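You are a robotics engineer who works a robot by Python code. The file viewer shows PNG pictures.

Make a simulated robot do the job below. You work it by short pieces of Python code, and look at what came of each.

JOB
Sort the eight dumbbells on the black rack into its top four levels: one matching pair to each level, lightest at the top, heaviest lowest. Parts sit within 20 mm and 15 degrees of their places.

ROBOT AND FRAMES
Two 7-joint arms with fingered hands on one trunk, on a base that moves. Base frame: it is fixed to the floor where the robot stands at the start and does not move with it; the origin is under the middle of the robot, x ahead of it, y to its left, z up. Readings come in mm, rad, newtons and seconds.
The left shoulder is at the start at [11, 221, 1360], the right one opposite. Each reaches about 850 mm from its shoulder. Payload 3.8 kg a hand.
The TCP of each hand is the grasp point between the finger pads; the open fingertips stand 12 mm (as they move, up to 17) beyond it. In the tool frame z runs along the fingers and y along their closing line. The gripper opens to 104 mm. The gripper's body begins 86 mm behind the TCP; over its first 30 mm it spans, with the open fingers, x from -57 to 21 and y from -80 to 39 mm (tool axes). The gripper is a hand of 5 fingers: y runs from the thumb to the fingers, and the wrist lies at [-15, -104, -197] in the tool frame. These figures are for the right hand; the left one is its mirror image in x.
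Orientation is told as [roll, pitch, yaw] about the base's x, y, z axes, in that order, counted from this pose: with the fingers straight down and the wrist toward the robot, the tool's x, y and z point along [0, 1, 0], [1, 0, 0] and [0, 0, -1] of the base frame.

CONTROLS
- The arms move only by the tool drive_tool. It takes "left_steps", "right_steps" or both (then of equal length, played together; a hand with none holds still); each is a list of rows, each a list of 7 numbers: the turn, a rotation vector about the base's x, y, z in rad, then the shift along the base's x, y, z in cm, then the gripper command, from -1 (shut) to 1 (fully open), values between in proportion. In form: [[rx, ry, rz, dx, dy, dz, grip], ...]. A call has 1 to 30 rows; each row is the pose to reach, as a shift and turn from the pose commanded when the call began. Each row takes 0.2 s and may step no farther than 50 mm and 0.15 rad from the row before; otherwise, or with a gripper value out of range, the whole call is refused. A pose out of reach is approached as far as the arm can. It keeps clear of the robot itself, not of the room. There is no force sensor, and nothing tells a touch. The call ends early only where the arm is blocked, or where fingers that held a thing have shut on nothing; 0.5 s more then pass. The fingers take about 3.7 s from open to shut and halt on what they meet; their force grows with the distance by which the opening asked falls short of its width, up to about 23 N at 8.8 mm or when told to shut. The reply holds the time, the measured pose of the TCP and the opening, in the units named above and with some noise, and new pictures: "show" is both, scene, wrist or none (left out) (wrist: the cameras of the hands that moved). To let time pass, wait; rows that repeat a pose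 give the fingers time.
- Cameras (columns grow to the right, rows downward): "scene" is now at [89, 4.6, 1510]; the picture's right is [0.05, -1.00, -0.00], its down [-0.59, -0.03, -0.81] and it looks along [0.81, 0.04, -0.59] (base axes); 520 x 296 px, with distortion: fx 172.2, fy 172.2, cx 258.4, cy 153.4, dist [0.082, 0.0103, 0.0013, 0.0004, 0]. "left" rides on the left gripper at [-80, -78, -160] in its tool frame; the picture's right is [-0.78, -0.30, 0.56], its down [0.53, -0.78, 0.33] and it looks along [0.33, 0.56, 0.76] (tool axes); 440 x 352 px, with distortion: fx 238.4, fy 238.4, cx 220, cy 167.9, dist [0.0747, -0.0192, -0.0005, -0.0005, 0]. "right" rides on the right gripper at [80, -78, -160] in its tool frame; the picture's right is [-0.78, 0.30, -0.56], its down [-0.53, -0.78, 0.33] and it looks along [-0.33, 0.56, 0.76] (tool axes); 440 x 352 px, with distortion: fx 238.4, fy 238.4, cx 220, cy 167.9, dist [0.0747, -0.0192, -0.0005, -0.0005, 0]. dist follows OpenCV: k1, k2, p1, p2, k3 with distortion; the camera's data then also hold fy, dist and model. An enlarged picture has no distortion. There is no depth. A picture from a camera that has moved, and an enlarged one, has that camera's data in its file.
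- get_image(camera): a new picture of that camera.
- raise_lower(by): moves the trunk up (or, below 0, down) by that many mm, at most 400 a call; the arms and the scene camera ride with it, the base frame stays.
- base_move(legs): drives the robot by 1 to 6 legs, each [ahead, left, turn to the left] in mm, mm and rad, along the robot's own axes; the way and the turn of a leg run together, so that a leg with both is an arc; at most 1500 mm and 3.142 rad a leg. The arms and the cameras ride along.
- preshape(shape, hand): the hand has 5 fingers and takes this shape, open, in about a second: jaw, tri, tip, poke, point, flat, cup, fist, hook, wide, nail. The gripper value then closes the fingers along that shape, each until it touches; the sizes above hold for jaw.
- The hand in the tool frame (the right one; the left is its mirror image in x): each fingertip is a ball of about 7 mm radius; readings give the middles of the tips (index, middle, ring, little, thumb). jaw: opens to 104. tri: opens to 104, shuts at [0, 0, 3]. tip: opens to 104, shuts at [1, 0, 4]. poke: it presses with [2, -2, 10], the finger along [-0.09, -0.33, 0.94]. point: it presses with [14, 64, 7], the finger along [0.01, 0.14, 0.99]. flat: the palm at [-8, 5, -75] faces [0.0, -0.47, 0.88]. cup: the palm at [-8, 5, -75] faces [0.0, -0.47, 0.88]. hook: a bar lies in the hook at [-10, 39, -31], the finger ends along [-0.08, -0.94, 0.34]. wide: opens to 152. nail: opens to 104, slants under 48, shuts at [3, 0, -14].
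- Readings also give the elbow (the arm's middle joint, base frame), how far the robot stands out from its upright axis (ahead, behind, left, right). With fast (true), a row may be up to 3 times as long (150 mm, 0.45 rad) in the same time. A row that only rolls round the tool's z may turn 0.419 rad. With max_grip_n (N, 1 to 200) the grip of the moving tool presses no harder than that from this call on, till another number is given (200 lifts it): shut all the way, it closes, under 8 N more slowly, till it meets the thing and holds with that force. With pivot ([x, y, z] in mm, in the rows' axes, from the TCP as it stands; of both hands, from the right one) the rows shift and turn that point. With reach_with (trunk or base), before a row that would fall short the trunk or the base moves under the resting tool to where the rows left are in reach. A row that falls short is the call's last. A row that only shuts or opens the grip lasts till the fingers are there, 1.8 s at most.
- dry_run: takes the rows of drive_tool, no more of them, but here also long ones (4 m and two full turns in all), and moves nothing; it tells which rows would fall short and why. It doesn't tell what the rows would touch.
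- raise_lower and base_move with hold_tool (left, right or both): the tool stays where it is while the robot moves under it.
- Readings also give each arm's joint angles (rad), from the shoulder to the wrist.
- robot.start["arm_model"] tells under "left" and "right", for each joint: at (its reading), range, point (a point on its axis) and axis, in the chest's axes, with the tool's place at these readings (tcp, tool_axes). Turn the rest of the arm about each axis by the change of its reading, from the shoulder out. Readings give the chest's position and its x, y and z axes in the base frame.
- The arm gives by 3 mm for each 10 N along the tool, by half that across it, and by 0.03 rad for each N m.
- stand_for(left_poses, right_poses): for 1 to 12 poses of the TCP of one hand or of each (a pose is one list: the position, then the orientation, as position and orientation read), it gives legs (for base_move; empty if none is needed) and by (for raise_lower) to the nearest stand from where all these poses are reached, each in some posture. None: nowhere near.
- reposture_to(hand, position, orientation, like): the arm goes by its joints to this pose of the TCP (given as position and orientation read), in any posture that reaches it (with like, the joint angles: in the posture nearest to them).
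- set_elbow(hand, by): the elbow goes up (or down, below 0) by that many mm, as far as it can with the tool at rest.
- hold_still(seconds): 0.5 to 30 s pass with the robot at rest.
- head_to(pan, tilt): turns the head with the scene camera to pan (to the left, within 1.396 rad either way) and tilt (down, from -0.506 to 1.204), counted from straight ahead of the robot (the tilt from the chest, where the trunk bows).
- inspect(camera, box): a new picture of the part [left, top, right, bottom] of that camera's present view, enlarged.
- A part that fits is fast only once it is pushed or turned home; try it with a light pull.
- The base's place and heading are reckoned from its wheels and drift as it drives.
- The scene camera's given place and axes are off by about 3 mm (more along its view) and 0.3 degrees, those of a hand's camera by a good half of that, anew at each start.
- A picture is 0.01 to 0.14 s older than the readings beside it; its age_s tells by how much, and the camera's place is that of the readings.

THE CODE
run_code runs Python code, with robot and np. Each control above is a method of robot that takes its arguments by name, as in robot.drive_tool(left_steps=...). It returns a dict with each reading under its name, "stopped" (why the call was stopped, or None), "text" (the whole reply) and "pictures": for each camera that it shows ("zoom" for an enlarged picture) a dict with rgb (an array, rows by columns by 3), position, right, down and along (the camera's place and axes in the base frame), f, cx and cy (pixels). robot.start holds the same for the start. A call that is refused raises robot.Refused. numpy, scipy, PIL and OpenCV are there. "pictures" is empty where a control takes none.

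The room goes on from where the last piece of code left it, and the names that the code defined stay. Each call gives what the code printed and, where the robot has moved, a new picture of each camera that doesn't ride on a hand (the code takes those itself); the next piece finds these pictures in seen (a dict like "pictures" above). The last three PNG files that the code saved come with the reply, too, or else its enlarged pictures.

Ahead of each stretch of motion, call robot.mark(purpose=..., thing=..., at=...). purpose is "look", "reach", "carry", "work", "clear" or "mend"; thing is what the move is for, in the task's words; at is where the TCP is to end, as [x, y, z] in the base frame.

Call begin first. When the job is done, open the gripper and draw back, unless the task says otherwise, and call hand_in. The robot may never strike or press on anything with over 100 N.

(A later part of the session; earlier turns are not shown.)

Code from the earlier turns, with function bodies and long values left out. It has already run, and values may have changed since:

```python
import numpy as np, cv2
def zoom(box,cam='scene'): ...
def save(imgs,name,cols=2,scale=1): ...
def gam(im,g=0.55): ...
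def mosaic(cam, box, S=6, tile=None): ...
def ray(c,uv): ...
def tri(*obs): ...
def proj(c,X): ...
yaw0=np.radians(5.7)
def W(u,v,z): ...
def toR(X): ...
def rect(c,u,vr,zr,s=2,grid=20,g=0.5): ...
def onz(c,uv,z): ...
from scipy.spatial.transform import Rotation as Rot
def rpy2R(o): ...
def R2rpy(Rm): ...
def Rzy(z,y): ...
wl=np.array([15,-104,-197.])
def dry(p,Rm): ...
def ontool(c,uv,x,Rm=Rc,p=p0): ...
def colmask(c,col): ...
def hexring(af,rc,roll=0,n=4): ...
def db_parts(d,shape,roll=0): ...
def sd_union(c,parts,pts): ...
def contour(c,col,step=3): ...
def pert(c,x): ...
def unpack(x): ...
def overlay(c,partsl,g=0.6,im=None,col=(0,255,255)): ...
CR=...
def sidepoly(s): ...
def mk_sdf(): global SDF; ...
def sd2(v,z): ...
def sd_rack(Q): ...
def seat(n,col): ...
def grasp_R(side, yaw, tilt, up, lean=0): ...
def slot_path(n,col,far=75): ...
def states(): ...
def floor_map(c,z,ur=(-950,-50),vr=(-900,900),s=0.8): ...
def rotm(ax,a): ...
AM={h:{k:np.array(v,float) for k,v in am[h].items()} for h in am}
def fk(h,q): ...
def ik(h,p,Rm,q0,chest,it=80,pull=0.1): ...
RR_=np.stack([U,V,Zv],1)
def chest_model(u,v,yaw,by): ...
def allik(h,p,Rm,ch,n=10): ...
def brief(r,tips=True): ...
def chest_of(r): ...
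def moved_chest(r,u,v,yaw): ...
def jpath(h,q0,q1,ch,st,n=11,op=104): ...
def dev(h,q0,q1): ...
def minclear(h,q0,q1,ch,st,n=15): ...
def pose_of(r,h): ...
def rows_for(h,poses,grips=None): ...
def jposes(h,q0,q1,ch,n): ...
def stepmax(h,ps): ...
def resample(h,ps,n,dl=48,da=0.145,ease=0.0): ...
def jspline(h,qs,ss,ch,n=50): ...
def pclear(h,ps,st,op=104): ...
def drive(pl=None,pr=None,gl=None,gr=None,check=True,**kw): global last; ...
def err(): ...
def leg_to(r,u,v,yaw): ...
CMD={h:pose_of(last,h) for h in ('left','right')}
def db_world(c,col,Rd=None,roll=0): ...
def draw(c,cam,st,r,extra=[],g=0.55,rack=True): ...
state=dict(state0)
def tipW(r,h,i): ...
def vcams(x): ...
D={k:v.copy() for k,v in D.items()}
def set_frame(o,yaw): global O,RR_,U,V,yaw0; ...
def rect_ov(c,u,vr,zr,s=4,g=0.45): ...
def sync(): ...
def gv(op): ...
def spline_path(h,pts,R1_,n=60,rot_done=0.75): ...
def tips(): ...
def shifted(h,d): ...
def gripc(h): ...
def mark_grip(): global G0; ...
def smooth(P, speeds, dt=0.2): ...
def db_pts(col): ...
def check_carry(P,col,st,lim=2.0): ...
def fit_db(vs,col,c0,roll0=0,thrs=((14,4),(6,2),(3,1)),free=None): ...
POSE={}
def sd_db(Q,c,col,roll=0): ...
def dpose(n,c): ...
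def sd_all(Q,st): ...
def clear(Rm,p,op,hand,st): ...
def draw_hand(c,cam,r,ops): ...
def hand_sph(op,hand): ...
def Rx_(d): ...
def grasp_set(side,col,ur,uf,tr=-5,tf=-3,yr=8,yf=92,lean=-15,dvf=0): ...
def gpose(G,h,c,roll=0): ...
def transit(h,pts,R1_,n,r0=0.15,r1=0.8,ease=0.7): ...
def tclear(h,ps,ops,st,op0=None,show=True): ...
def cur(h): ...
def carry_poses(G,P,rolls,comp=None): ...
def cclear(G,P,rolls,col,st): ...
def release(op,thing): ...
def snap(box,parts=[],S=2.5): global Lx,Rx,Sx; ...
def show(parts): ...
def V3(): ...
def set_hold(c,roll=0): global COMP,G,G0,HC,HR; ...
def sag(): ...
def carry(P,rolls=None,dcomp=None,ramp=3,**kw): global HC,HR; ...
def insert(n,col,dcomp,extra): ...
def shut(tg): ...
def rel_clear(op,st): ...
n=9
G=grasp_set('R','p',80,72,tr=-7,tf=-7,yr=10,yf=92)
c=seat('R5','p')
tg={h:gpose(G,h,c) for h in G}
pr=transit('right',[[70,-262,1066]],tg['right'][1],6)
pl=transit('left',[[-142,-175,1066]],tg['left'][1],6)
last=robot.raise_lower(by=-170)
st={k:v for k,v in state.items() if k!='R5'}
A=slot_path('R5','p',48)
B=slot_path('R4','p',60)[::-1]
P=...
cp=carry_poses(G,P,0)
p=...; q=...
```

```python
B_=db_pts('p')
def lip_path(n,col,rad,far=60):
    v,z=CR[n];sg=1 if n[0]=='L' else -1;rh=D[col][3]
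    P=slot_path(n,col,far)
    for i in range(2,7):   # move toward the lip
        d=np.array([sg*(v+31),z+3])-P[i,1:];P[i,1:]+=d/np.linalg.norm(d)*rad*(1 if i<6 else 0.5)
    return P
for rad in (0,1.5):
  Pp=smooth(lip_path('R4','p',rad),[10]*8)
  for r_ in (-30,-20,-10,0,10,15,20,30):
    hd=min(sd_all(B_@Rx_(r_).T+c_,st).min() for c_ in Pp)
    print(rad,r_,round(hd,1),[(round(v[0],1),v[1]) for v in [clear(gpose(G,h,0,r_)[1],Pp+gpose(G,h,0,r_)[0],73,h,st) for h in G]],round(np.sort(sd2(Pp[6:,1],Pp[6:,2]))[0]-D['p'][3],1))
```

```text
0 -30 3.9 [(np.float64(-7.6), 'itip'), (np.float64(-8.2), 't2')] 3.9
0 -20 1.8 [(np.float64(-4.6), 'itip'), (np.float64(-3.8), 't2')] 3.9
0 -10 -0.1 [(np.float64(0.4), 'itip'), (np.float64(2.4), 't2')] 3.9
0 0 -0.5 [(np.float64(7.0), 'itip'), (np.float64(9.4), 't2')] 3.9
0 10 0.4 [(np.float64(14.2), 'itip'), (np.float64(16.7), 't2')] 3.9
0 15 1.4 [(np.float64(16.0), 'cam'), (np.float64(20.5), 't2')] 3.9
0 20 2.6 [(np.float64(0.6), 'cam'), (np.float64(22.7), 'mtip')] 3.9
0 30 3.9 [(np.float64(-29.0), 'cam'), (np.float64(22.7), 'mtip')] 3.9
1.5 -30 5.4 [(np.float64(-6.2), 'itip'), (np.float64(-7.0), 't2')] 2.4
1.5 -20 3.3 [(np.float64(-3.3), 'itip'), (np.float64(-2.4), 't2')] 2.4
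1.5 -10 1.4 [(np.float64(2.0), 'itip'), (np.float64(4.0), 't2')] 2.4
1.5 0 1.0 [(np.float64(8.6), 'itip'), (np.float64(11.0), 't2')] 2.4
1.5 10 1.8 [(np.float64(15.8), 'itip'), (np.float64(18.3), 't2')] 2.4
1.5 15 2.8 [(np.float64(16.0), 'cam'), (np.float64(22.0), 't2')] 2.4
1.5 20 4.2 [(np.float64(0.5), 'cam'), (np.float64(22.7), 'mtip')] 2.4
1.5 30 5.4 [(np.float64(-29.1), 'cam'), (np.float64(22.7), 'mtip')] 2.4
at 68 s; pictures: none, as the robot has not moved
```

```python
last=robot.raise_lower(by=80,hold_tool='both');brief(last,False);sync()
G=grasp_set('R','p',81,72,tr=1,tf=-7,yr=10,yf=96,lean=-12)
cpu=np.array([-0.5,-178,899.6]);tg={h:gpose(G,h,cpu) for h in G}
A=slot_path('R5','p',48);B=lip_path('R4','p',1.2)[::-1]
P1=smooth(np.vstack([cpu,A[1:5],[[0,-206,950],[0,-222,995],[0,-231,1055],[0,-227,1096]],B[:1]]),[15,40,45,45,50,70,100,110,75,40])
r1=np.interp(P1[:,2],[950,1100],[0,20])
P2=smooth(np.vstack([B[:-1],B[-1]-[0,0,5]]),[30,45,40,40,40,35,30,20]);r2=np.interp(P2[:,2],[1066,1091],[0,20])
cclear(G,np.vstack([P1,P2]),np.r_[r1,r2],'p',st);print(r1,r2)
cp=carry_poses(G,np.vstack([P1,P2]),np.r_[r1,r2])
print(robot.dry_run(left_steps=rows_for('left',cp['left']),right_steps=rows_for('right',cp['right']))['text'][:200])
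sc=robot.get_image(camera='scene')['pictures']['scene'];print(toR(sc['position']))
for h in G:
  q=last[h+'_joint angles']
  for p,Rm in cp[h][::5]:
    q,e,m,el=ik(h,p,Rm,q,chest_of(last),pull=0.0);w=p+Rm@wl;print(toR(p).round(),q,round(e),toR(w).round(),np.linalg.norm(w-sc['position']).round())
```

```text
t 69.7 stopped None
left [-140.26 -175.58  896.2 ] op 102.4 q [2.002, -0.04, -1.801, 2.061, -2.559, 1.698, 1.662]
right [  69.29 -260.86  894.6 ] op 95.0 q [0.904, 0.803, -0.632, 0.967, 0.276, 1.417, 1.082]
chest [145.9, -92.4, 1034.9] [0.8591, 0.4198, -0.2928] base [95.0, -117.2, 0.454] [-119.0, 337.0] [663.0, 366.0, 361.0, 523.0]
right (np.float64(11.583017473926475), 'itip', [0.0, -156.0, 1081.0])
left (np.float64(14.92620864593825), 't2', [0.0, -155.0, 1079.0])
heads (np.float64(4.024561739392638), [0.0, -164.0, 1093.0])
handle [ 2.  4.  4.  5.  4.  7. 16. 21. 17. 13. 16. 20. 14. 14. 19. 21. 22. 18. 13.  8.  5.  3.  3.  4.  3.  3.  4.  3. -1. -5.]
[ 0.    0.    0.    0.    0.    0.    0.12  1.89  4.05  6.52  9.16 11.93 14.79 17.45 19.46 20.   20.  ] [20.   20.   20.   20.   20.   20.   20.   16.03 10.95  6.25  1.9   0.    0.  ]
every row is in reach
left fingertips at the last pose, as now bent (base frame): [[646.0, 1.0, 1005.0], [647.0, -16.0, 1001.0], [644.0, -32.0, 997.0], [627.0, -47.0, 997.0], [631.0, -29.0, 1115.0]]
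r
[-402.08 -141.8  1196.2 ]
[  80. -182.  904.] [ 1.    0.76 -0.71  1.06  0.18  1.2   1.07] 0 [  31. -375.  803.] 630.0
[  80. -203.  941.] [ 1.    0.85 -0.68  1.15  0.21  1.15  1.12] 0 [  31. -396.  840.] 616.0
[  80. -231. 1018.] [ 1.    0.89 -0.59  1.24  0.33  1.11  1.17] 0 [  31. -406.  888.] 593.0
[  80. -224. 1104.] [ 1.05  0.82 -0.5   1.32  0.43  0.99  1.14] 0 [  31. -371.  944.] 551.0
[  80. -186. 1103.] [ 1.09  0.75 -0.53  1.31  0.41  0.95  1.1 ] 0 [  31. -333.  942.] 537.0
[  80. -159. 1079.] [ 1.13  0.79 -0.62  1.31  0.32  0.91  1.13] 0 [  31. -330.  944.] 536.0
[ -75. -178.  903.] [ 2.01  0.02 -1.79  1.91 -2.59  1.44  1.55] 0 [-285. -192.  977.] 253.0
[ -75. -199.  940.] [ 2.05 -0.03 -1.71  1.87 -2.51  1.47  1.49] 0 [-285. -213. 1014.] 228.0
[ -75. -227. 1018.] [ 2.2  -0.14 -1.58  1.73 -2.33  1.57  1.28] 0 [-285. -253. 1089.] 193.0
[ -75. -220. 1105.] [ 2.36 -0.15 -1.48  1.63 -2.19  1.65  1.  ] 0 [-285. -258. 1170.] 167.0
[ -75. -182. 1104.] [ 2.35 -0.02 -1.49  1.74 -2.19  1.64  0.99] 0 [-285. -221. 1168.] 144.0
[ -75. -155. 1079.] [ 2.26  0.1  -1.49  1.86 -2.24  1.57  1.12] 0 [-285. -183. 1149.] 133.0
at 70 s; pictures: scene
```

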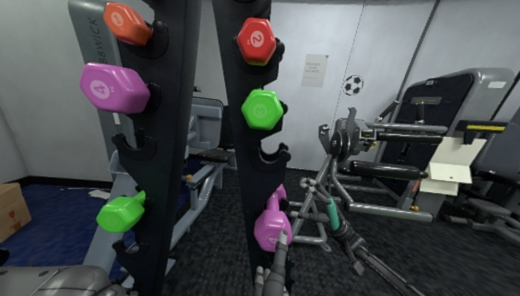

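```python
n=8
pr=transit('right',[tg['right'][0]+[-6,-45,-1],tg['right'][0]+[0,0,1]],tg['right'][1],n,0,0.6);pl=transit('left',[tg['left'][0]+[-40,0,-2],tg['left'][0]+[0,0,-2]],tg['left'][1],n,0,0.6)
assert min(tclear('right',pr,96,state),tclear('left',pl,101,state))>1.5
robot.mark(purpose='reach',thing='the purple 4 kg dumbbell on the right',at=list(W(*tg['right'][0])))
drive(pl,pr);brief(last,False);err()
shut(tg)
snap([200,140,350,296],db_world(cpu,'p'))
```

```text
right [13.26  0.04] 38 34 29 17 10 7/i2 4/i1 2/i1
left [10.77  0.03] 23 18 14 10 7/t2 4/t2 1/t2 -0/t2
Traceback (most recent call last):
  File "code62", line 4, in <module>
    assert min(tclear('right',pr,96,state),tclear('left',pl,101,state))>1.5
           ^^^^^^^^^^^^^^^^^^^^^^^^^^^^^^^^^^^^^^^^^^^^^^^^^^^^^^^^^^^^^^^^
AssertionError
at 70 s; pictures: none, as the robot has not moved
```

```python
POSE[('R5','p')]=(cpu,0)
def grasp_p(side):
    G=grasp_set(side,'p',81,78,tr=1,tf=-5,yr=10,yf=96,lean=-12);h='right' if side=='R' else 'left'
    G[h]=(G[h][0]-3*G[h][1][:,2],G[h][1]);return G
G=grasp_p('R');tg={h:gpose(G,h,cpu) for h in G}
pr=transit('right',[tg['right'][0]+[-6,-45,-1],tg['right'][0]+[0,0,1]],tg['right'][1],n,0,0.6);pl=transit('left',[tg['left'][0]+[-35,0,-0.5],tg['left'][0]+[0,0,-0.5]],tg['left'][1],n,0,0.6)
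assert min(tclear('right',pr,100,state),tclear('left',pl,102,state))>1.5
robot.mark(purpose='reach',thing='the purple 4 kg dumbbell on the right',at=list(W(*tg['right'][0])))
drive(pl,pr,None,gv(102));brief(last,False);err()
shut(tg)
snap([200,140,350,296],db_world(cpu,'p'))
```

```text
right [12.76  0.04] 38 35 29 20 14 10/i2 7/i1 5/i1
left [9.78 0.03] 23 18 13 9/i2 6/i2 3/i1 1/i1 0/i1
Traceback (most recent call last):
  File "code63", line 8, in <module>
    assert min(tclear('right',pr,100,state),tclear('left',pl,102,state))>1.5
           ^^^^^^^^^^^^^^^^^^^^^^^^^^^^^^^^^^^^^^^^^^^^^^^^^^^^^^^^^^^^^^^^^
AssertionError
at 70 s; pictures: none, as the robot has not moved
```

```python
for uf in (78,82,86):
  for tf in (-5,-9,-13):
    Gt=grasp_set('R','p',81,uf,tf=tf,yf=96,lean=-12);p,Rm=gpose(Gt,'left',cpu)
    print(uf,tf,[(dz,round(v[0],1),v[1]) for dz in (-3,-1.5,0,1.5) for v in [clear(Rm,p+[0,0,dz],103.5,'left',state)]])
```

```text
78 -5 [(-3, np.float64(2.5), 'i1'), (-1.5, np.float64(1.2), 'i1'), (0, np.float64(-0.2), 'i1'), (1.5, np.float64(-1.7), 'i1')]
78 -9 [(-3, np.float64(2.5), 't2'), (-1.5, np.float64(1.9), 'i1'), (0, np.float64(0.5), 'i1'), (1.5, np.float64(-1.0), 'i1')]
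78 -13 [(-3, np.float64(2.3), 't2'), (-1.5, np.float64(3.2), 'i1'), (0, np.float64(1.7), 'i1'), (1.5, np.float64(0.2), 'i1')]
82 -5 [(-3, np.float64(3.7), 'i1'), (-1.5, np.float64(2.3), 'i1'), (0, np.float64(0.9), 'i1'), (1.5, np.float64(-0.5), 'i1')]
82 -9 [(-3, np.float64(4.1), 't2'), (-1.5, np.float64(3.1), 'i1'), (0, np.float64(1.6), 'i1'), (1.5, np.float64(0.1), 'i1')]
82 -13 [(-3, np.float64(4.0), 't2'), (-1.5, np.float64(3.9), 'i1'), (0, np.float64(2.4), 'i1'), (1.5, np.float64(1.0), 'i1')]
86 -5 [(-3, np.float64(5.2), 'i1'), (-1.5, np.float64(3.7), 'i1'), (0, np.float64(2.3), 'i1'), (1.5, np.float64(0.8), 'i1')]
86 -9 [(-3, np.float64(5.5), 'i1'), (-1.5, np.float64(4.1), 'i1'), (0, np.float64(2.7), 'i1'), (1.5, np.float64(1.4), 'i1')]
86 -13 [(-3, np.float64(5.8), 't2'), (-1.5, np.float64(4.6), 'i1'), (0, np.float64(3.2), 'i1'), (1.5, np.float64(1.7), 'i1')]
at 70 s; pictures: none, as the robot has not moved
```

```python
def grasp_p(side):
    G=grasp_set(side,'p',82,81,tr=1,tf=-8,yr=10,yf=96,lean=-12);h,f=('right','left') if side=='R' else ('left','right')
    G[h]=(G[h][0]-3*G[h][1][:,2],G[h][1]);G[f]=(G[f][0]+[0,0,-1],G[f][1]);return G
G=grasp_p('R');tg={h:gpose(G,h,cpu) for h in G}
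pr=transit('right',[tg['right'][0]+[-6,-45,-1],tg['right'][0]+[0,0,1]],tg['right'][1],n,0,0.6);pl=transit('left',[tg['left'][0]+[-35,0,-2],tg['left'][0]+[0,0,-2]],tg['left'][1],n,0,0.6)
assert min(tclear('right',pr,100,state),tclear('left',pl,102,state))>1.5
robot.mark(purpose='reach',thing='the purple 4 kg dumbbell on the right',at=list(W(*tg['right'][0])))
drive(pl,pr,None,gv(102));brief(last,False);err()
shut(tg)
snap([200,140,350,296],db_world(cpu,'p'))
```

```text
right [12.78  0.04] 38 35 29 20 14 10/i2 7/i1 5/i1
left [9.27 0.03] 23 19 14 12 9/i2 7/i1 5/t2 3/t2
t 71.7 stopped None
left [ -85.18 -176.64  895.5 ] op 102.4 q [1.99, 0.024, -1.817, 1.95, -2.635, 1.463, 1.587]
right [  80.41 -184.3   901.2 ] op 98.3 q [0.995, 0.754, -0.702, 1.038, 0.169, 1.213, 1.073]
chest [145.5, -92.4, 1035.0] [0.8592, 0.4198, -0.2924] base [95.0, -117.3, 0.454] [-119.0, 337.0] [702.0, 366.0, 361.0, 474.0]
left joints allow a turn about the tool's z of [1.222, -0.698]
right joints allow a turn about the tool's z of [4.538, -0.873]
left read-cmd [-0.73  1.05 -0.68] rot(mrad) [-1. -1.  1.]
right read-cmd [0.13 0.6  0.48] rot(mrad) [ 3. -2. -2.]
trim {'right': array([-0.13, -0.6 , -1.48]), 'left': array([ 0.73, -1.05,  2.68])}
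t 74.7 stopped None
left [ -84.35 -178.34  898.6 ] op 86.8 q [1.993, 0.021, -1.805, 1.946, -2.621, 1.463, 1.578]
     [[-6.3, 48.0, 5.8], [10.4, 42.5, 3.4], [27.3, 43.5, 0.2], [43.0, 45.5, -14.7], [-1.4, -44.5, 5.7]]
right [  79.48 -184.5   899.7 ] op 78.3 q [0.991, 0.757, -0.702, 1.044, 0.169, 1.211, 1.07]
     [[6.2, 44.2, 5.3], [-11.4, 42.9, 2.9], [-27.6, 42.9, -0.1], [-43.2, 44.6, -12.4], [0.2, -44.5, 2.7]]
chest [146.1, -92.5, 1034.9] [0.859, 0.4198, -0.2931] base [95.0, -117.3, 0.454] [-119.0, 337.0] [704.0, 366.0, 361.0, 475.0]
left joints allow a turn about the tool's z of [1.222, -0.698]
right joints allow a turn about the tool's z of [4.538, -1.047]
left read-cmd [-0.62  0.4  -0.26] rot(mrad) [-5.  6. -3.]
right read-cmd [-0.67  0.99  0.46] rot(mrad) [ 1. -2. -0.]
left 86.8 [[-70.8, -163.8, 854.1], [-75.3, -180.9, 855.7], [-79.7, -196.9, 850.9], [-95.3, -210.2, 843.8], [-85.4, -185.9, 942.8]]
right 78.3 [[74.3, -177.5, 943.8], [91.2, -183.0, 942.6], [106.7, -188.7, 942.7], [119.9, -203.5, 944.6], [79.7, -182.5, 855.2]]
at 75 s; pictures: scene, a.png, b.png
```

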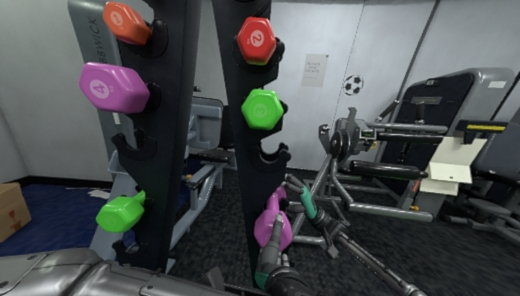

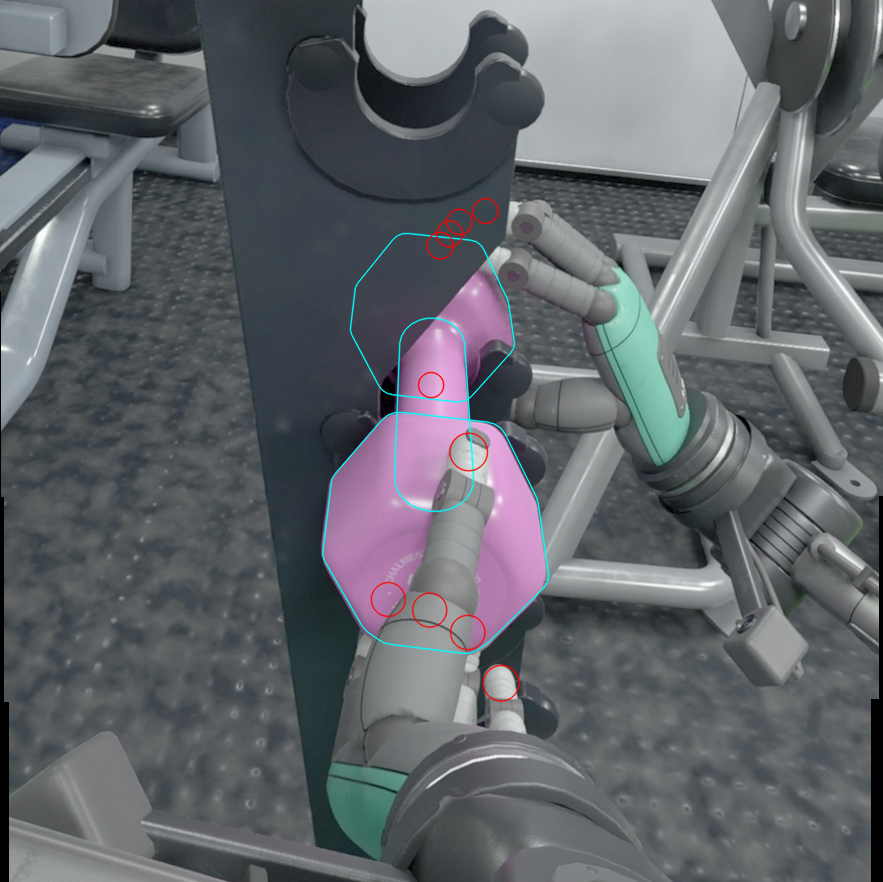

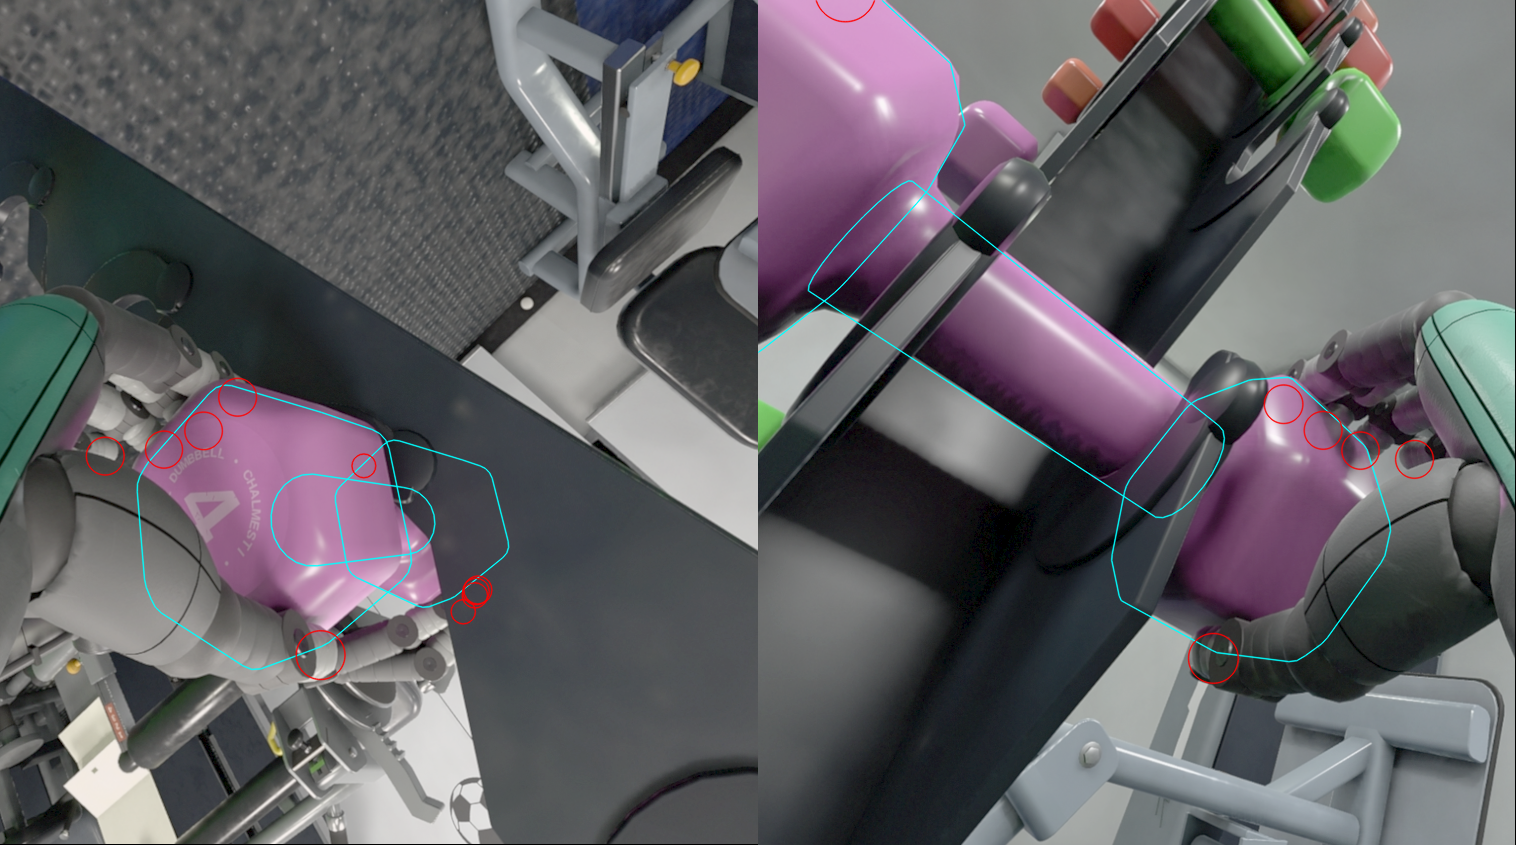

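```python
set_hold(cpu);state.pop('R5');POSE.pop(('R5','p'))
robot.mark(purpose='carry',thing='the purple 4 kg dumbbell to the fourth level, right',at=list(W(*gpose(G,'right',seat('R4','p'))[0])))
carry([HC+[0,0,2],HC+[0,-0.3,6],HC+[0,-0.8,11],HC+[0,-1.5,15]],dcomp={'left':[0,0,4],'right':[0,0,6]});brief(last);err();sag();tips()
snap([200,140,350,296],db_world(HC,'p'))
```

```text
t 76.8 stopped None
left [ -85.77 -180.4   917.3 ] op 86.7 q [2.016, 0.03, -1.763, 1.965, -2.594, 1.484, 1.559]
     [[-5.3, 52.0, 3.8], [10.5, 47.3, 4.2], [28.1, 43.4, 0.1], [43.0, 45.5, -14.7], [0.6, -39.9, 4.6]]
right [  78.71 -185.23  921.5 ] op 78.0 q [0.981, 0.801, -0.679, 1.134, 0.185, 1.152, 1.086]
     [[6.3, 38.0, 7.3], [-11.3, 38.4, 3.6], [-27.6, 42.9, -0.1], [-43.2, 44.6, -12.4], [-0.6, -48.5, 3.3]]
chest [148.7, -92.5, 1036.6] [0.8579, 0.4196, -0.2965] base [94.9, -117.3, 0.454] [-119.0, 337.0] [703.0, 366.0, 361.0, 487.0]
left joints allow a turn about the tool's z of [1.222, -0.873]
right joints allow a turn about the tool's z of [4.363, -6.283]
left read-cmd [-2.04 -0.17 -0.56] rot(mrad) [-7. -1. -0.]
right read-cmd [-1.45  1.76  1.26] rot(mrad) [ 5. -1. -3.]
sag {'left': array([-1.64, -0.87, -1.  ]), 'right': array([-0.27,  1.61,  2.12])}
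left 86.7 [[-73.4, -165.9, 868.5], [-74.9, -182.3, 869.9], [-80.9, -199.8, 869.6], [-96.2, -212.5, 862.5], [-87.6, -188.9, 956.5]]
right 78.0 [[73.9, -176.5, 959.4], [90.6, -183.2, 959.8], [106.0, -189.7, 964.4], [119.1, -204.5, 966.2], [79.8, -182.7, 873.0]]
at 77 s; pictures: scene, a.png, b.png
```

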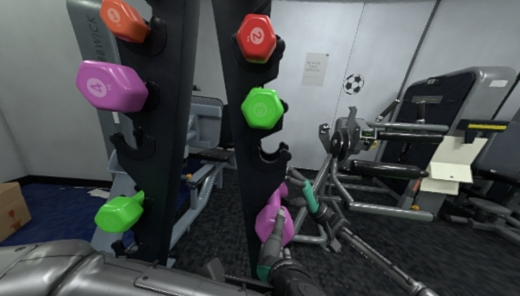

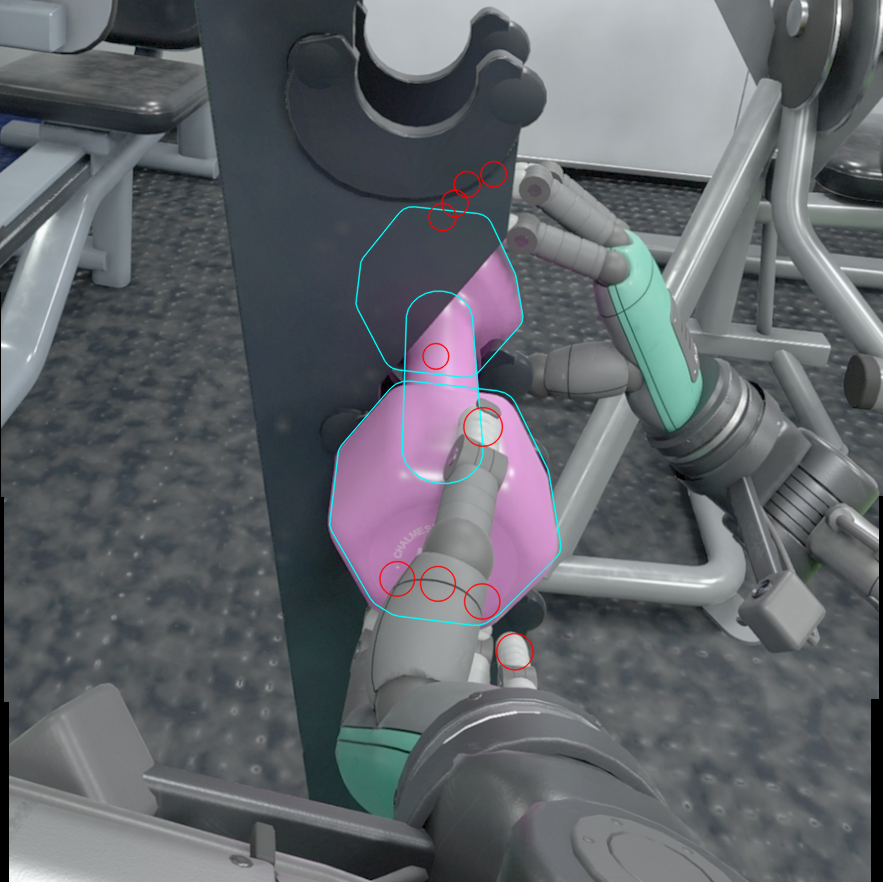

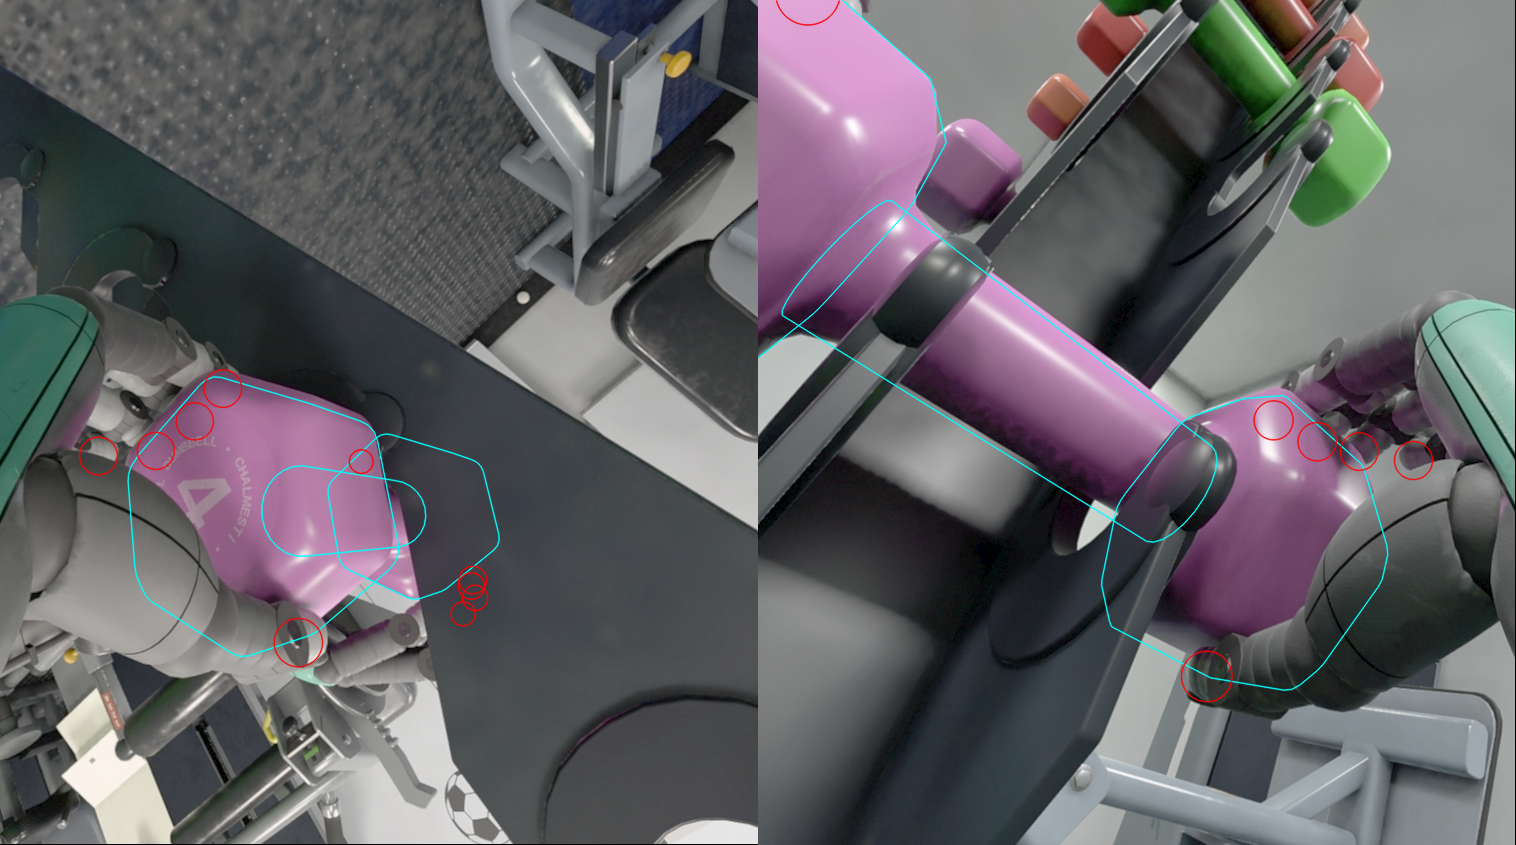

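```python
A=slot_path('R5','p',48);B=lip_path('R4','p',1.2,52)[::-1]
P1=smooth(np.vstack([HC,A[3:5],[[0,-206,950],[0,-222,995],[0,-229,1055],[0,-222,1099]],B[:1]]),[25,45,50,70,100,110,70,30])
r1=np.interp(P1[:,2],[960,1105],[0,20])
assert cclear(G,P1,r1,'p',state)>4
carry(P1,r1,dcomp={'left':[1,0.5,0.5],'right':[1,-1,-1.5]},ramp=2);brief(last);err();sg_=sag();tips()
snap([200,80,350,236]);xp,pp=fit_db([(Sx,'scene'),(Rx,'right')],'p',HC,HR);print(HC)
save([draw(Lx,'left',{'R3':'g'},last,db_world(HC,'p',None,np.radians(HR))),draw(Rx,'right',{'R3':'g'},last,db_world(HC,'p',None,np.radians(HR)))],'b.png')
```

```text
left (np.float64(30.186143933500915), 'itip', [0.0, -221.0, 1099.0])
right (np.float64(26.107542889537054), 't1', [-0.0, -181.0, 920.0])
heads (np.float64(16.890190168954497), [0.0, -204.0, 1112.0])
handle [ 4.  5.  4.  7. 15. 21. 18. 14. 15. 17. 13. 11. 15. 19. 19. 18.]
t 81.2 stopped None
left [ -84.73 -203.43 1115.5 ] op 87.4 q [2.475, -0.065, -1.529, 1.719, -2.091, 1.585, 1.052]
     [[-4.2, 55.6, 4.6], [12.0, 47.2, 3.5], [28.9, 45.7, -0.1], [43.0, 45.5, -14.7], [1.4, -38.8, 4.2]]
right [  81.55 -210.25 1115.5 ] op 77.9 q [1.072, 0.798, -0.49, 1.34, 0.408, 0.948, 1.147]
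     [[6.8, 39.5, 7.1], [-11.3, 38.4, 3.6], [-27.6, 42.9, -0.1], [-43.2, 44.6, -12.4], [-0.6, -48.5, 3.3]]
chest [148.8, -92.6, 1036.4] [0.8578, 0.4196, -0.2967] base [95.0, -117.3, 0.454] [-119.0, 337.0] [691.0, 366.0, 361.0, 493.0]
left joints allow a turn about the tool's z of [0.524, -3.142]
right joints allow a turn about the tool's z of [4.014, -4.363]
left read-cmd [-2.5   0.29  0.15] rot(mrad) [-4.  4. -1.]
right read-cmd [-0.11  1.45  2.1 ] rot(mrad) [-1.  1.  3.]
sag {'left': array([-1.15,  1.52, -1.56]), 'right': array([1.92, 1.9 , 2.03])}
left 87.4 [[-71.3, -172.2, 1071.0], [-74.9, -190.1, 1069.6], [-80.0, -204.7, 1061.7], [-95.5, -214.6, 1053.1], [-86.7, -225.0, 1148.0]]
right 77.9 [[76.3, -215.4, 1155.5], [93.5, -221.2, 1152.3], [108.9, -228.7, 1154.4], [122.2, -243.2, 1151.1], [82.5, -191.5, 1070.6]]
p centre [   1.19 -205.26 1109.88] yaw,pitch,roll [-2.69  1.24 20.59] n [33, 203] rms 0.73
[   0.   -203.78 1111.8 ]
at 81 s; pictures: scene, a.png, b.png
```

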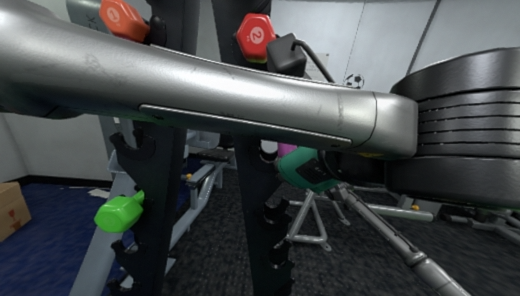

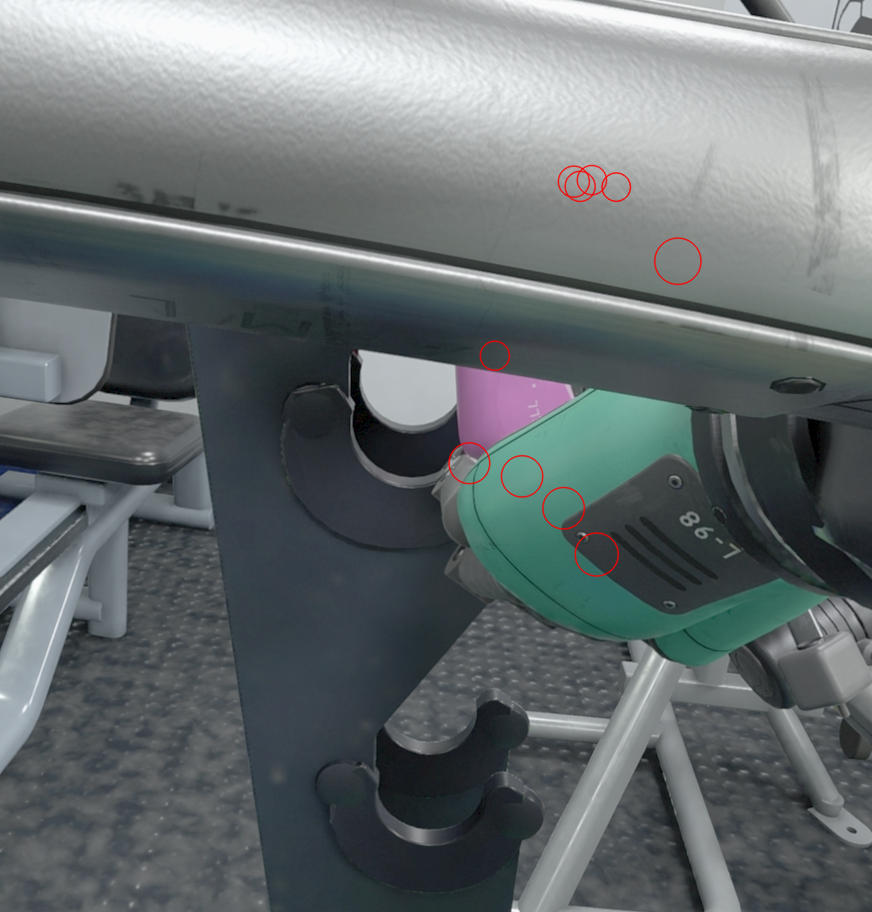

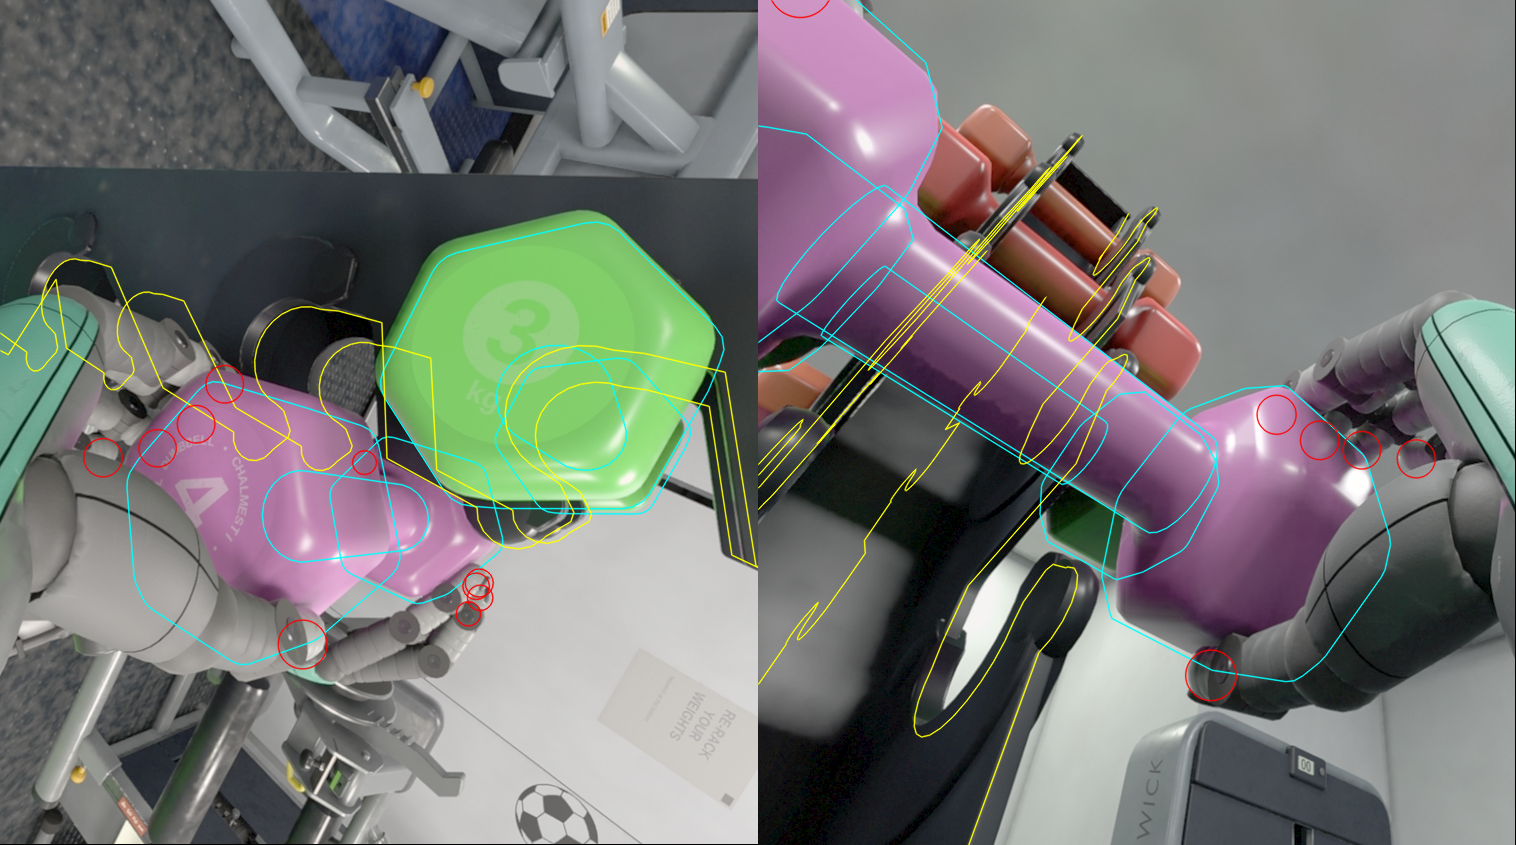

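```python
P2=smooth(np.vstack([B[:-1],B[-1]-[0,0,5]]),[25,35,40,40,40,35,30,20]);r2=np.interp(P2[:,2],[1066,1091],[0,20])
assert cclear(G,P2,r2,'p',state)>3
carry(P2,r2,dcomp={'left':[0.5,-1.2,1.2],'right':[-1,-1,-1.3]},ramp=1);brief(last);err();sg_=sag();tips()
rel_clear(100,state)
snap([200,80,350,236],db_world(seat('R4','p'),'p')+db_world(seat('R3','g'),'g'))
```

```text
left (np.float64(17.921267875549994), 't2', [0.0, -155.0, 1078.0])
right (np.float64(14.600380812984625), 'itip', [0.0, -156.0, 1080.0])
heads (np.float64(4.024352162437388), [0.0, -164.0, 1093.0])
handle [14.  9.  6.  4.  3.  3.  3.  3.  4.  4. -1. -5.]
t 84.0 stopped None
left [ -85.42 -151.69 1068.  ] op 87.5 q [2.295, 0.169, -1.534, 1.962, -2.222, 1.457, 1.337]
     [[-4.6, 52.9, 4.3], [10.7, 47.5, 3.8], [28.4, 43.1, 0.8], [43.0, 45.5, -14.7], [-1.1, -39.8, 4.6]]
right [  80.4  -161.07 1067.1 ] op 77.9 q [1.183, 0.894, -0.689, 1.356, 0.202, 0.852, 1.244]
     [[5.2, 40.9, 6.7], [-10.2, 40.5, 4.1], [-27.6, 42.9, -0.1], [-43.2, 44.6, -12.4], [-0.8, -47.6, 2.8]]
chest [148.0, -91.5, 1036.4] [0.8585, 0.4197, -0.2947] base [95.0, -117.3, 0.454] [-119.0, 337.0] [712.0, 366.0, 361.0, 510.0]
left joints allow a turn about the tool's z of [1.396, -2.967]
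right joints allow a turn about the tool's z of [4.014, -6.283]
left read-cmd [-3.69  1.53  3.66] rot(mrad) [3. 3. 0.]
right read-cmd [-0.26  0.2   4.88] rot(mrad) [ 3.  1. -4.]
sag {'left': array([-1.68,  0.84,  4.72]), 'right': array([ 0.98, -2.23,  4.64])}
left 87.5 [[-72.7, -137.3, 1018.3], [-75.1, -153.2, 1020.3], [-80.1, -171.0, 1020.4], [-96.1, -183.2, 1013.0], [-86.9, -158.9, 1107.4]]
right 77.9 [[76.7, -153.0, 1107.9], [91.3, -158.3, 1107.5], [107.7, -165.5, 1109.9], [120.9, -180.3, 1111.8], [81.5, -159.1, 1019.5]]
100 {'left': (np.float64(9.788692433845238), 'ttip'), 'right': (np.float64(6.671829302424037), 'itip')}
at 84 s; pictures: scene, a.png, b.png
```

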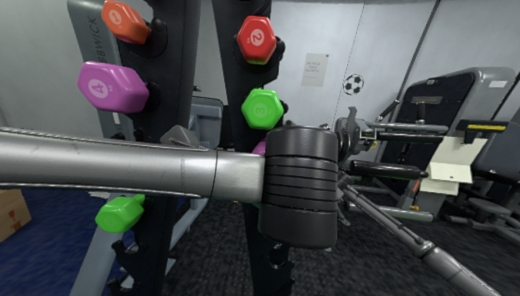

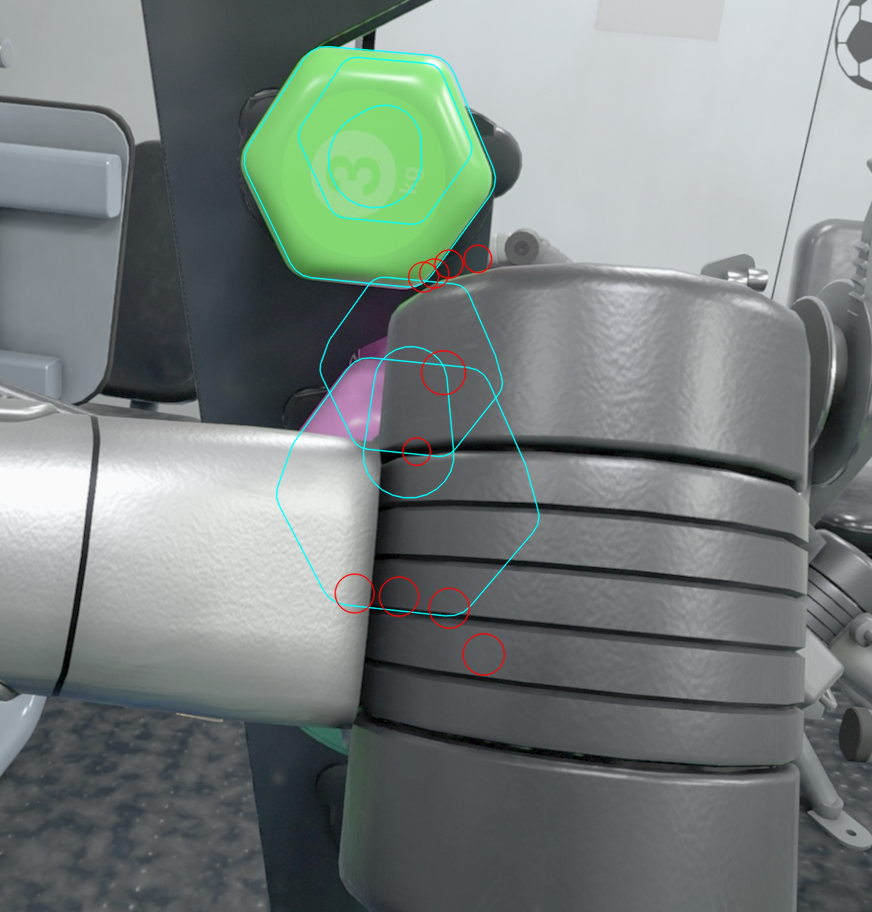

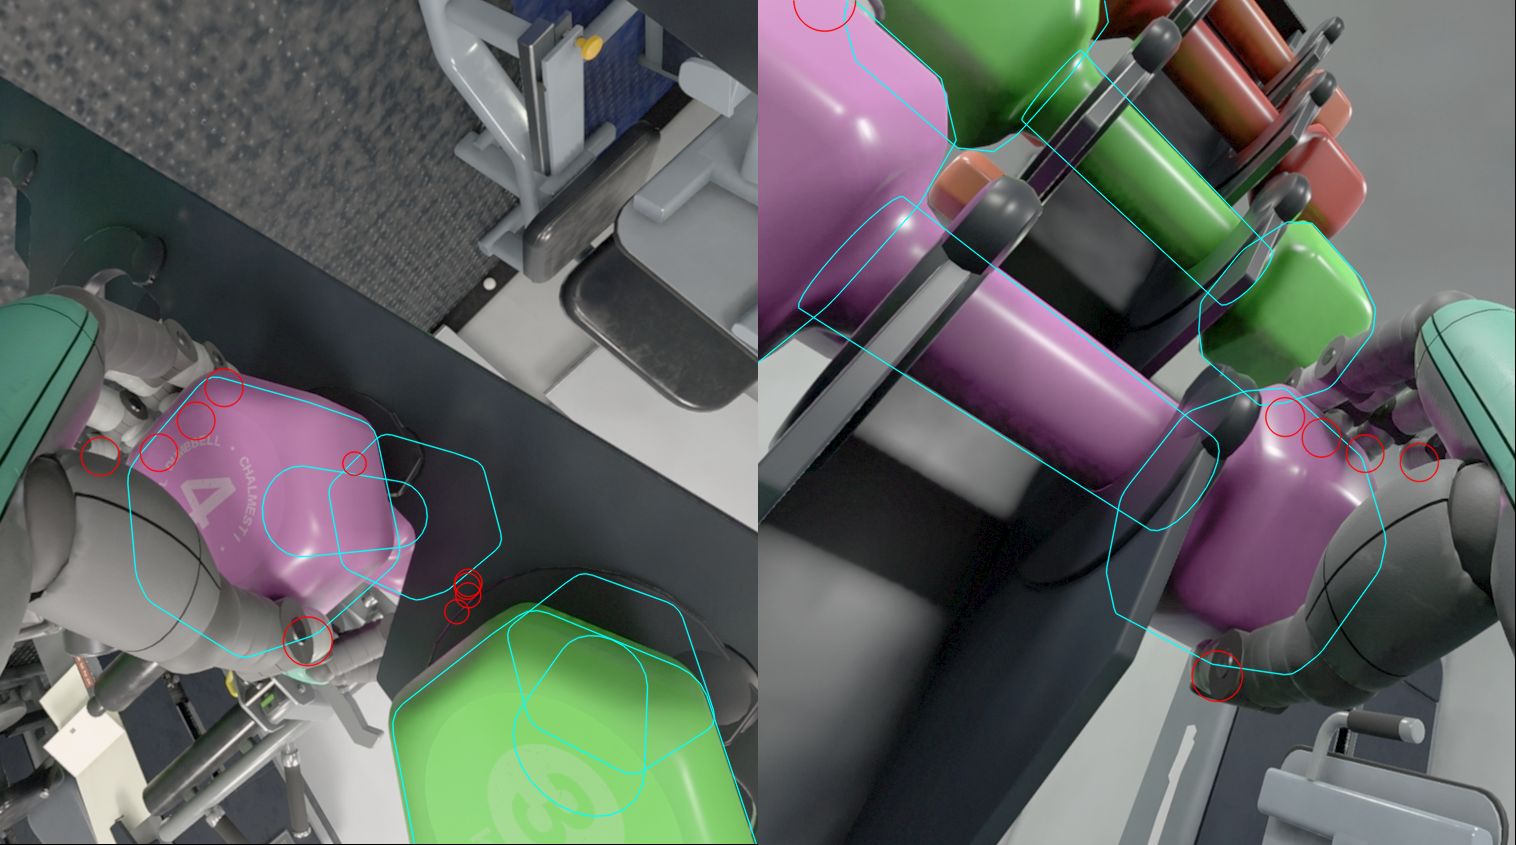

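```python
def release(op,thing,d=None):
    robot.mark(purpose='clear',thing=thing,at=list(CMD['right'][0]))
    d=d or {};op=op if isinstance(op,dict) else {'left':op,'right':op}
    drive([shifted('left',d.get('left',[0,0,0]))]*2,[shifted('right',d.get('right',[0,0,0]))]*2,[gv(op['left']-4),gv(op['left'])],[gv(op['right']-4),gv(op['right'])],check=False);brief(last);err();sync()
release({'left':102,'right':97},'the purple 4 kg dumbbell, fourth level right',{'left':[0,0,-3],'right':[0,0,1]});state['R4']='p'
```

```text
t 86.5 stopped None
left [ -84.62 -152.77 1063.1 ] op 100.9 q [2.281, 0.164, -1.55, 1.958, -2.25, 1.447, 1.354]
     [[-6.1, 57.4, 3.3], [11.0, 57.9, 3.6], [27.9, 59.7, 0.9], [43.3, 53.9, -17.2], [0.6, -58.3, 1.6]]
right [  80.8  -161.01 1063.9 ] op 95.4 q [1.189, 0.883, -0.695, 1.332, 0.194, 0.867, 1.244]
     [[6.6, 54.7, 4.2], [-11.7, 55.3, 3.2], [-28.4, 56.5, 0.1], [-42.3, 55.4, -17.6], [-0.4, -56.3, 2.3]]
chest [145.1, -92.5, 1036.3] [0.8591, 0.4197, -0.2929] base [95.0, -117.3, 0.454] [-119.0, 337.0] [710.0, 366.0, 361.0, 507.0]
left joints allow a turn about the tool's z of [1.396, -2.967]
right joints allow a turn about the tool's z of [4.014, -6.283]
left read-cmd [-2.9   0.44  1.76] rot(mrad) [-4. -6. -1.]
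right read-cmd [0.15 0.26 0.68] rot(mrad) [ 0. -2. -4.]
at 86 s; pictures: scene
```

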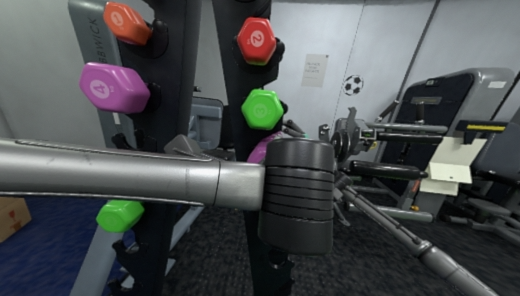

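```python
def chest_model(u,v,yaw,by):
    Rz=Rot.from_euler('z',yaw0+np.radians(yaw)).as_matrix();I=lambda a:np.interp(-by,[0,125,220,310,390],a)
    return W(u,v,0)+Rz@np.array([I([-27,-24,17.4,56.3,95.5]),0,I([1361,1236,1136,1035,940])]),Rz@Rot.from_euler('y',I([0,0.01,0.16,0.297,0.449])).as_matrix()
def wdist(h,p,Rm,ch):
    w=W(*(p+Rm@(wl*[1 if h=='left' else -1,1,1])));return np.linalg.norm(w-(ch[0]+ch[1]@AM[h]['point'][1]))
GL={'o':grasp_set('L','o',61.5,63.5,tr=-2,tf=-6,yr=6,yf=100,lean=-13),'r':grasp_set('L','r',68,68,tr=-5,tf=-8,yr=8,yf=105),'p':grasp_p('L'),'g':grasp_set('L','g',75,73,tr=-2,tf=-6,yr=10,yf=95)}
for stance in ((-652,120,-20),(-661,140,-28),(-650,100,-12),(-655,60,-20),(-655,135,-24)):
    for col,ns,bys in (('o',('L1','L3'),(-190,-220,-250)),('r',('L1','L2'),(-220,)),('p',('L3','L4'),(-220,-250)),('g',('L5','L3'),(-310,))):
        Pp=np.vstack([slot_path(n_,col,62)[[0,-1]] for n_ in ns])
        print(stance,col,[(by,[round(max(wdist(h,*gpose(GL[col],h,c_),chest_model(*stance,by)) for c_ in Pp)) for h in ('left','right')]) for by in bys])
```

```text
(-652, 120, -20) o [(-190, [608, 582]), (-220, [606, 595]), (-250, [606, 611])]
(-652, 120, -20) r [(-220, [603, 578])]
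(-652, 120, -20) p [(-220, [610, 521]), (-250, [591, 527])]
(-652, 120, -20) g [(-310, [597, 563])]
(-661, 140, -28) o [(-190, [592, 600]), (-220, [591, 613]), (-250, [592, 629])]
(-661, 140, -28) r [(-220, [588, 597])]
(-661, 140, -28) p [(-220, [595, 537]), (-250, [577, 543])]
(-661, 140, -28) g [(-310, [585, 579])]
(-650, 100, -12) o [(-190, [634, 569]), (-220, [630, 582]), (-250, [630, 599])]
(-650, 100, -12) r [(-220, [628, 565])]
(-650, 100, -12) p [(-220, [635, 511]), (-250, [616, 516])]
(-650, 100, -12) g [(-310, [619, 551])]
(-655, 60, -20) o [(-190, [617, 611]), (-220, [615, 624]), (-250, [615, 641])]
(-655, 60, -20) r [(-220, [612, 607])]
(-655, 60, -20) p [(-220, [625, 562]), (-250, [609, 568])]
(-655, 60, -20) g [(-310, [611, 603])]
(-655, 135, -24) o [(-190, [598, 587]), (-220, [596, 601]), (-250, [597, 617])]
(-655, 135, -24) r [(-220, [593, 584])]
(-655, 135, -24) p [(-220, [600, 525]), (-250, [581, 531])]
(-655, 135, -24) g [(-310, [589, 567])]
at 86 s; pictures: none, as the robot has not moved
```

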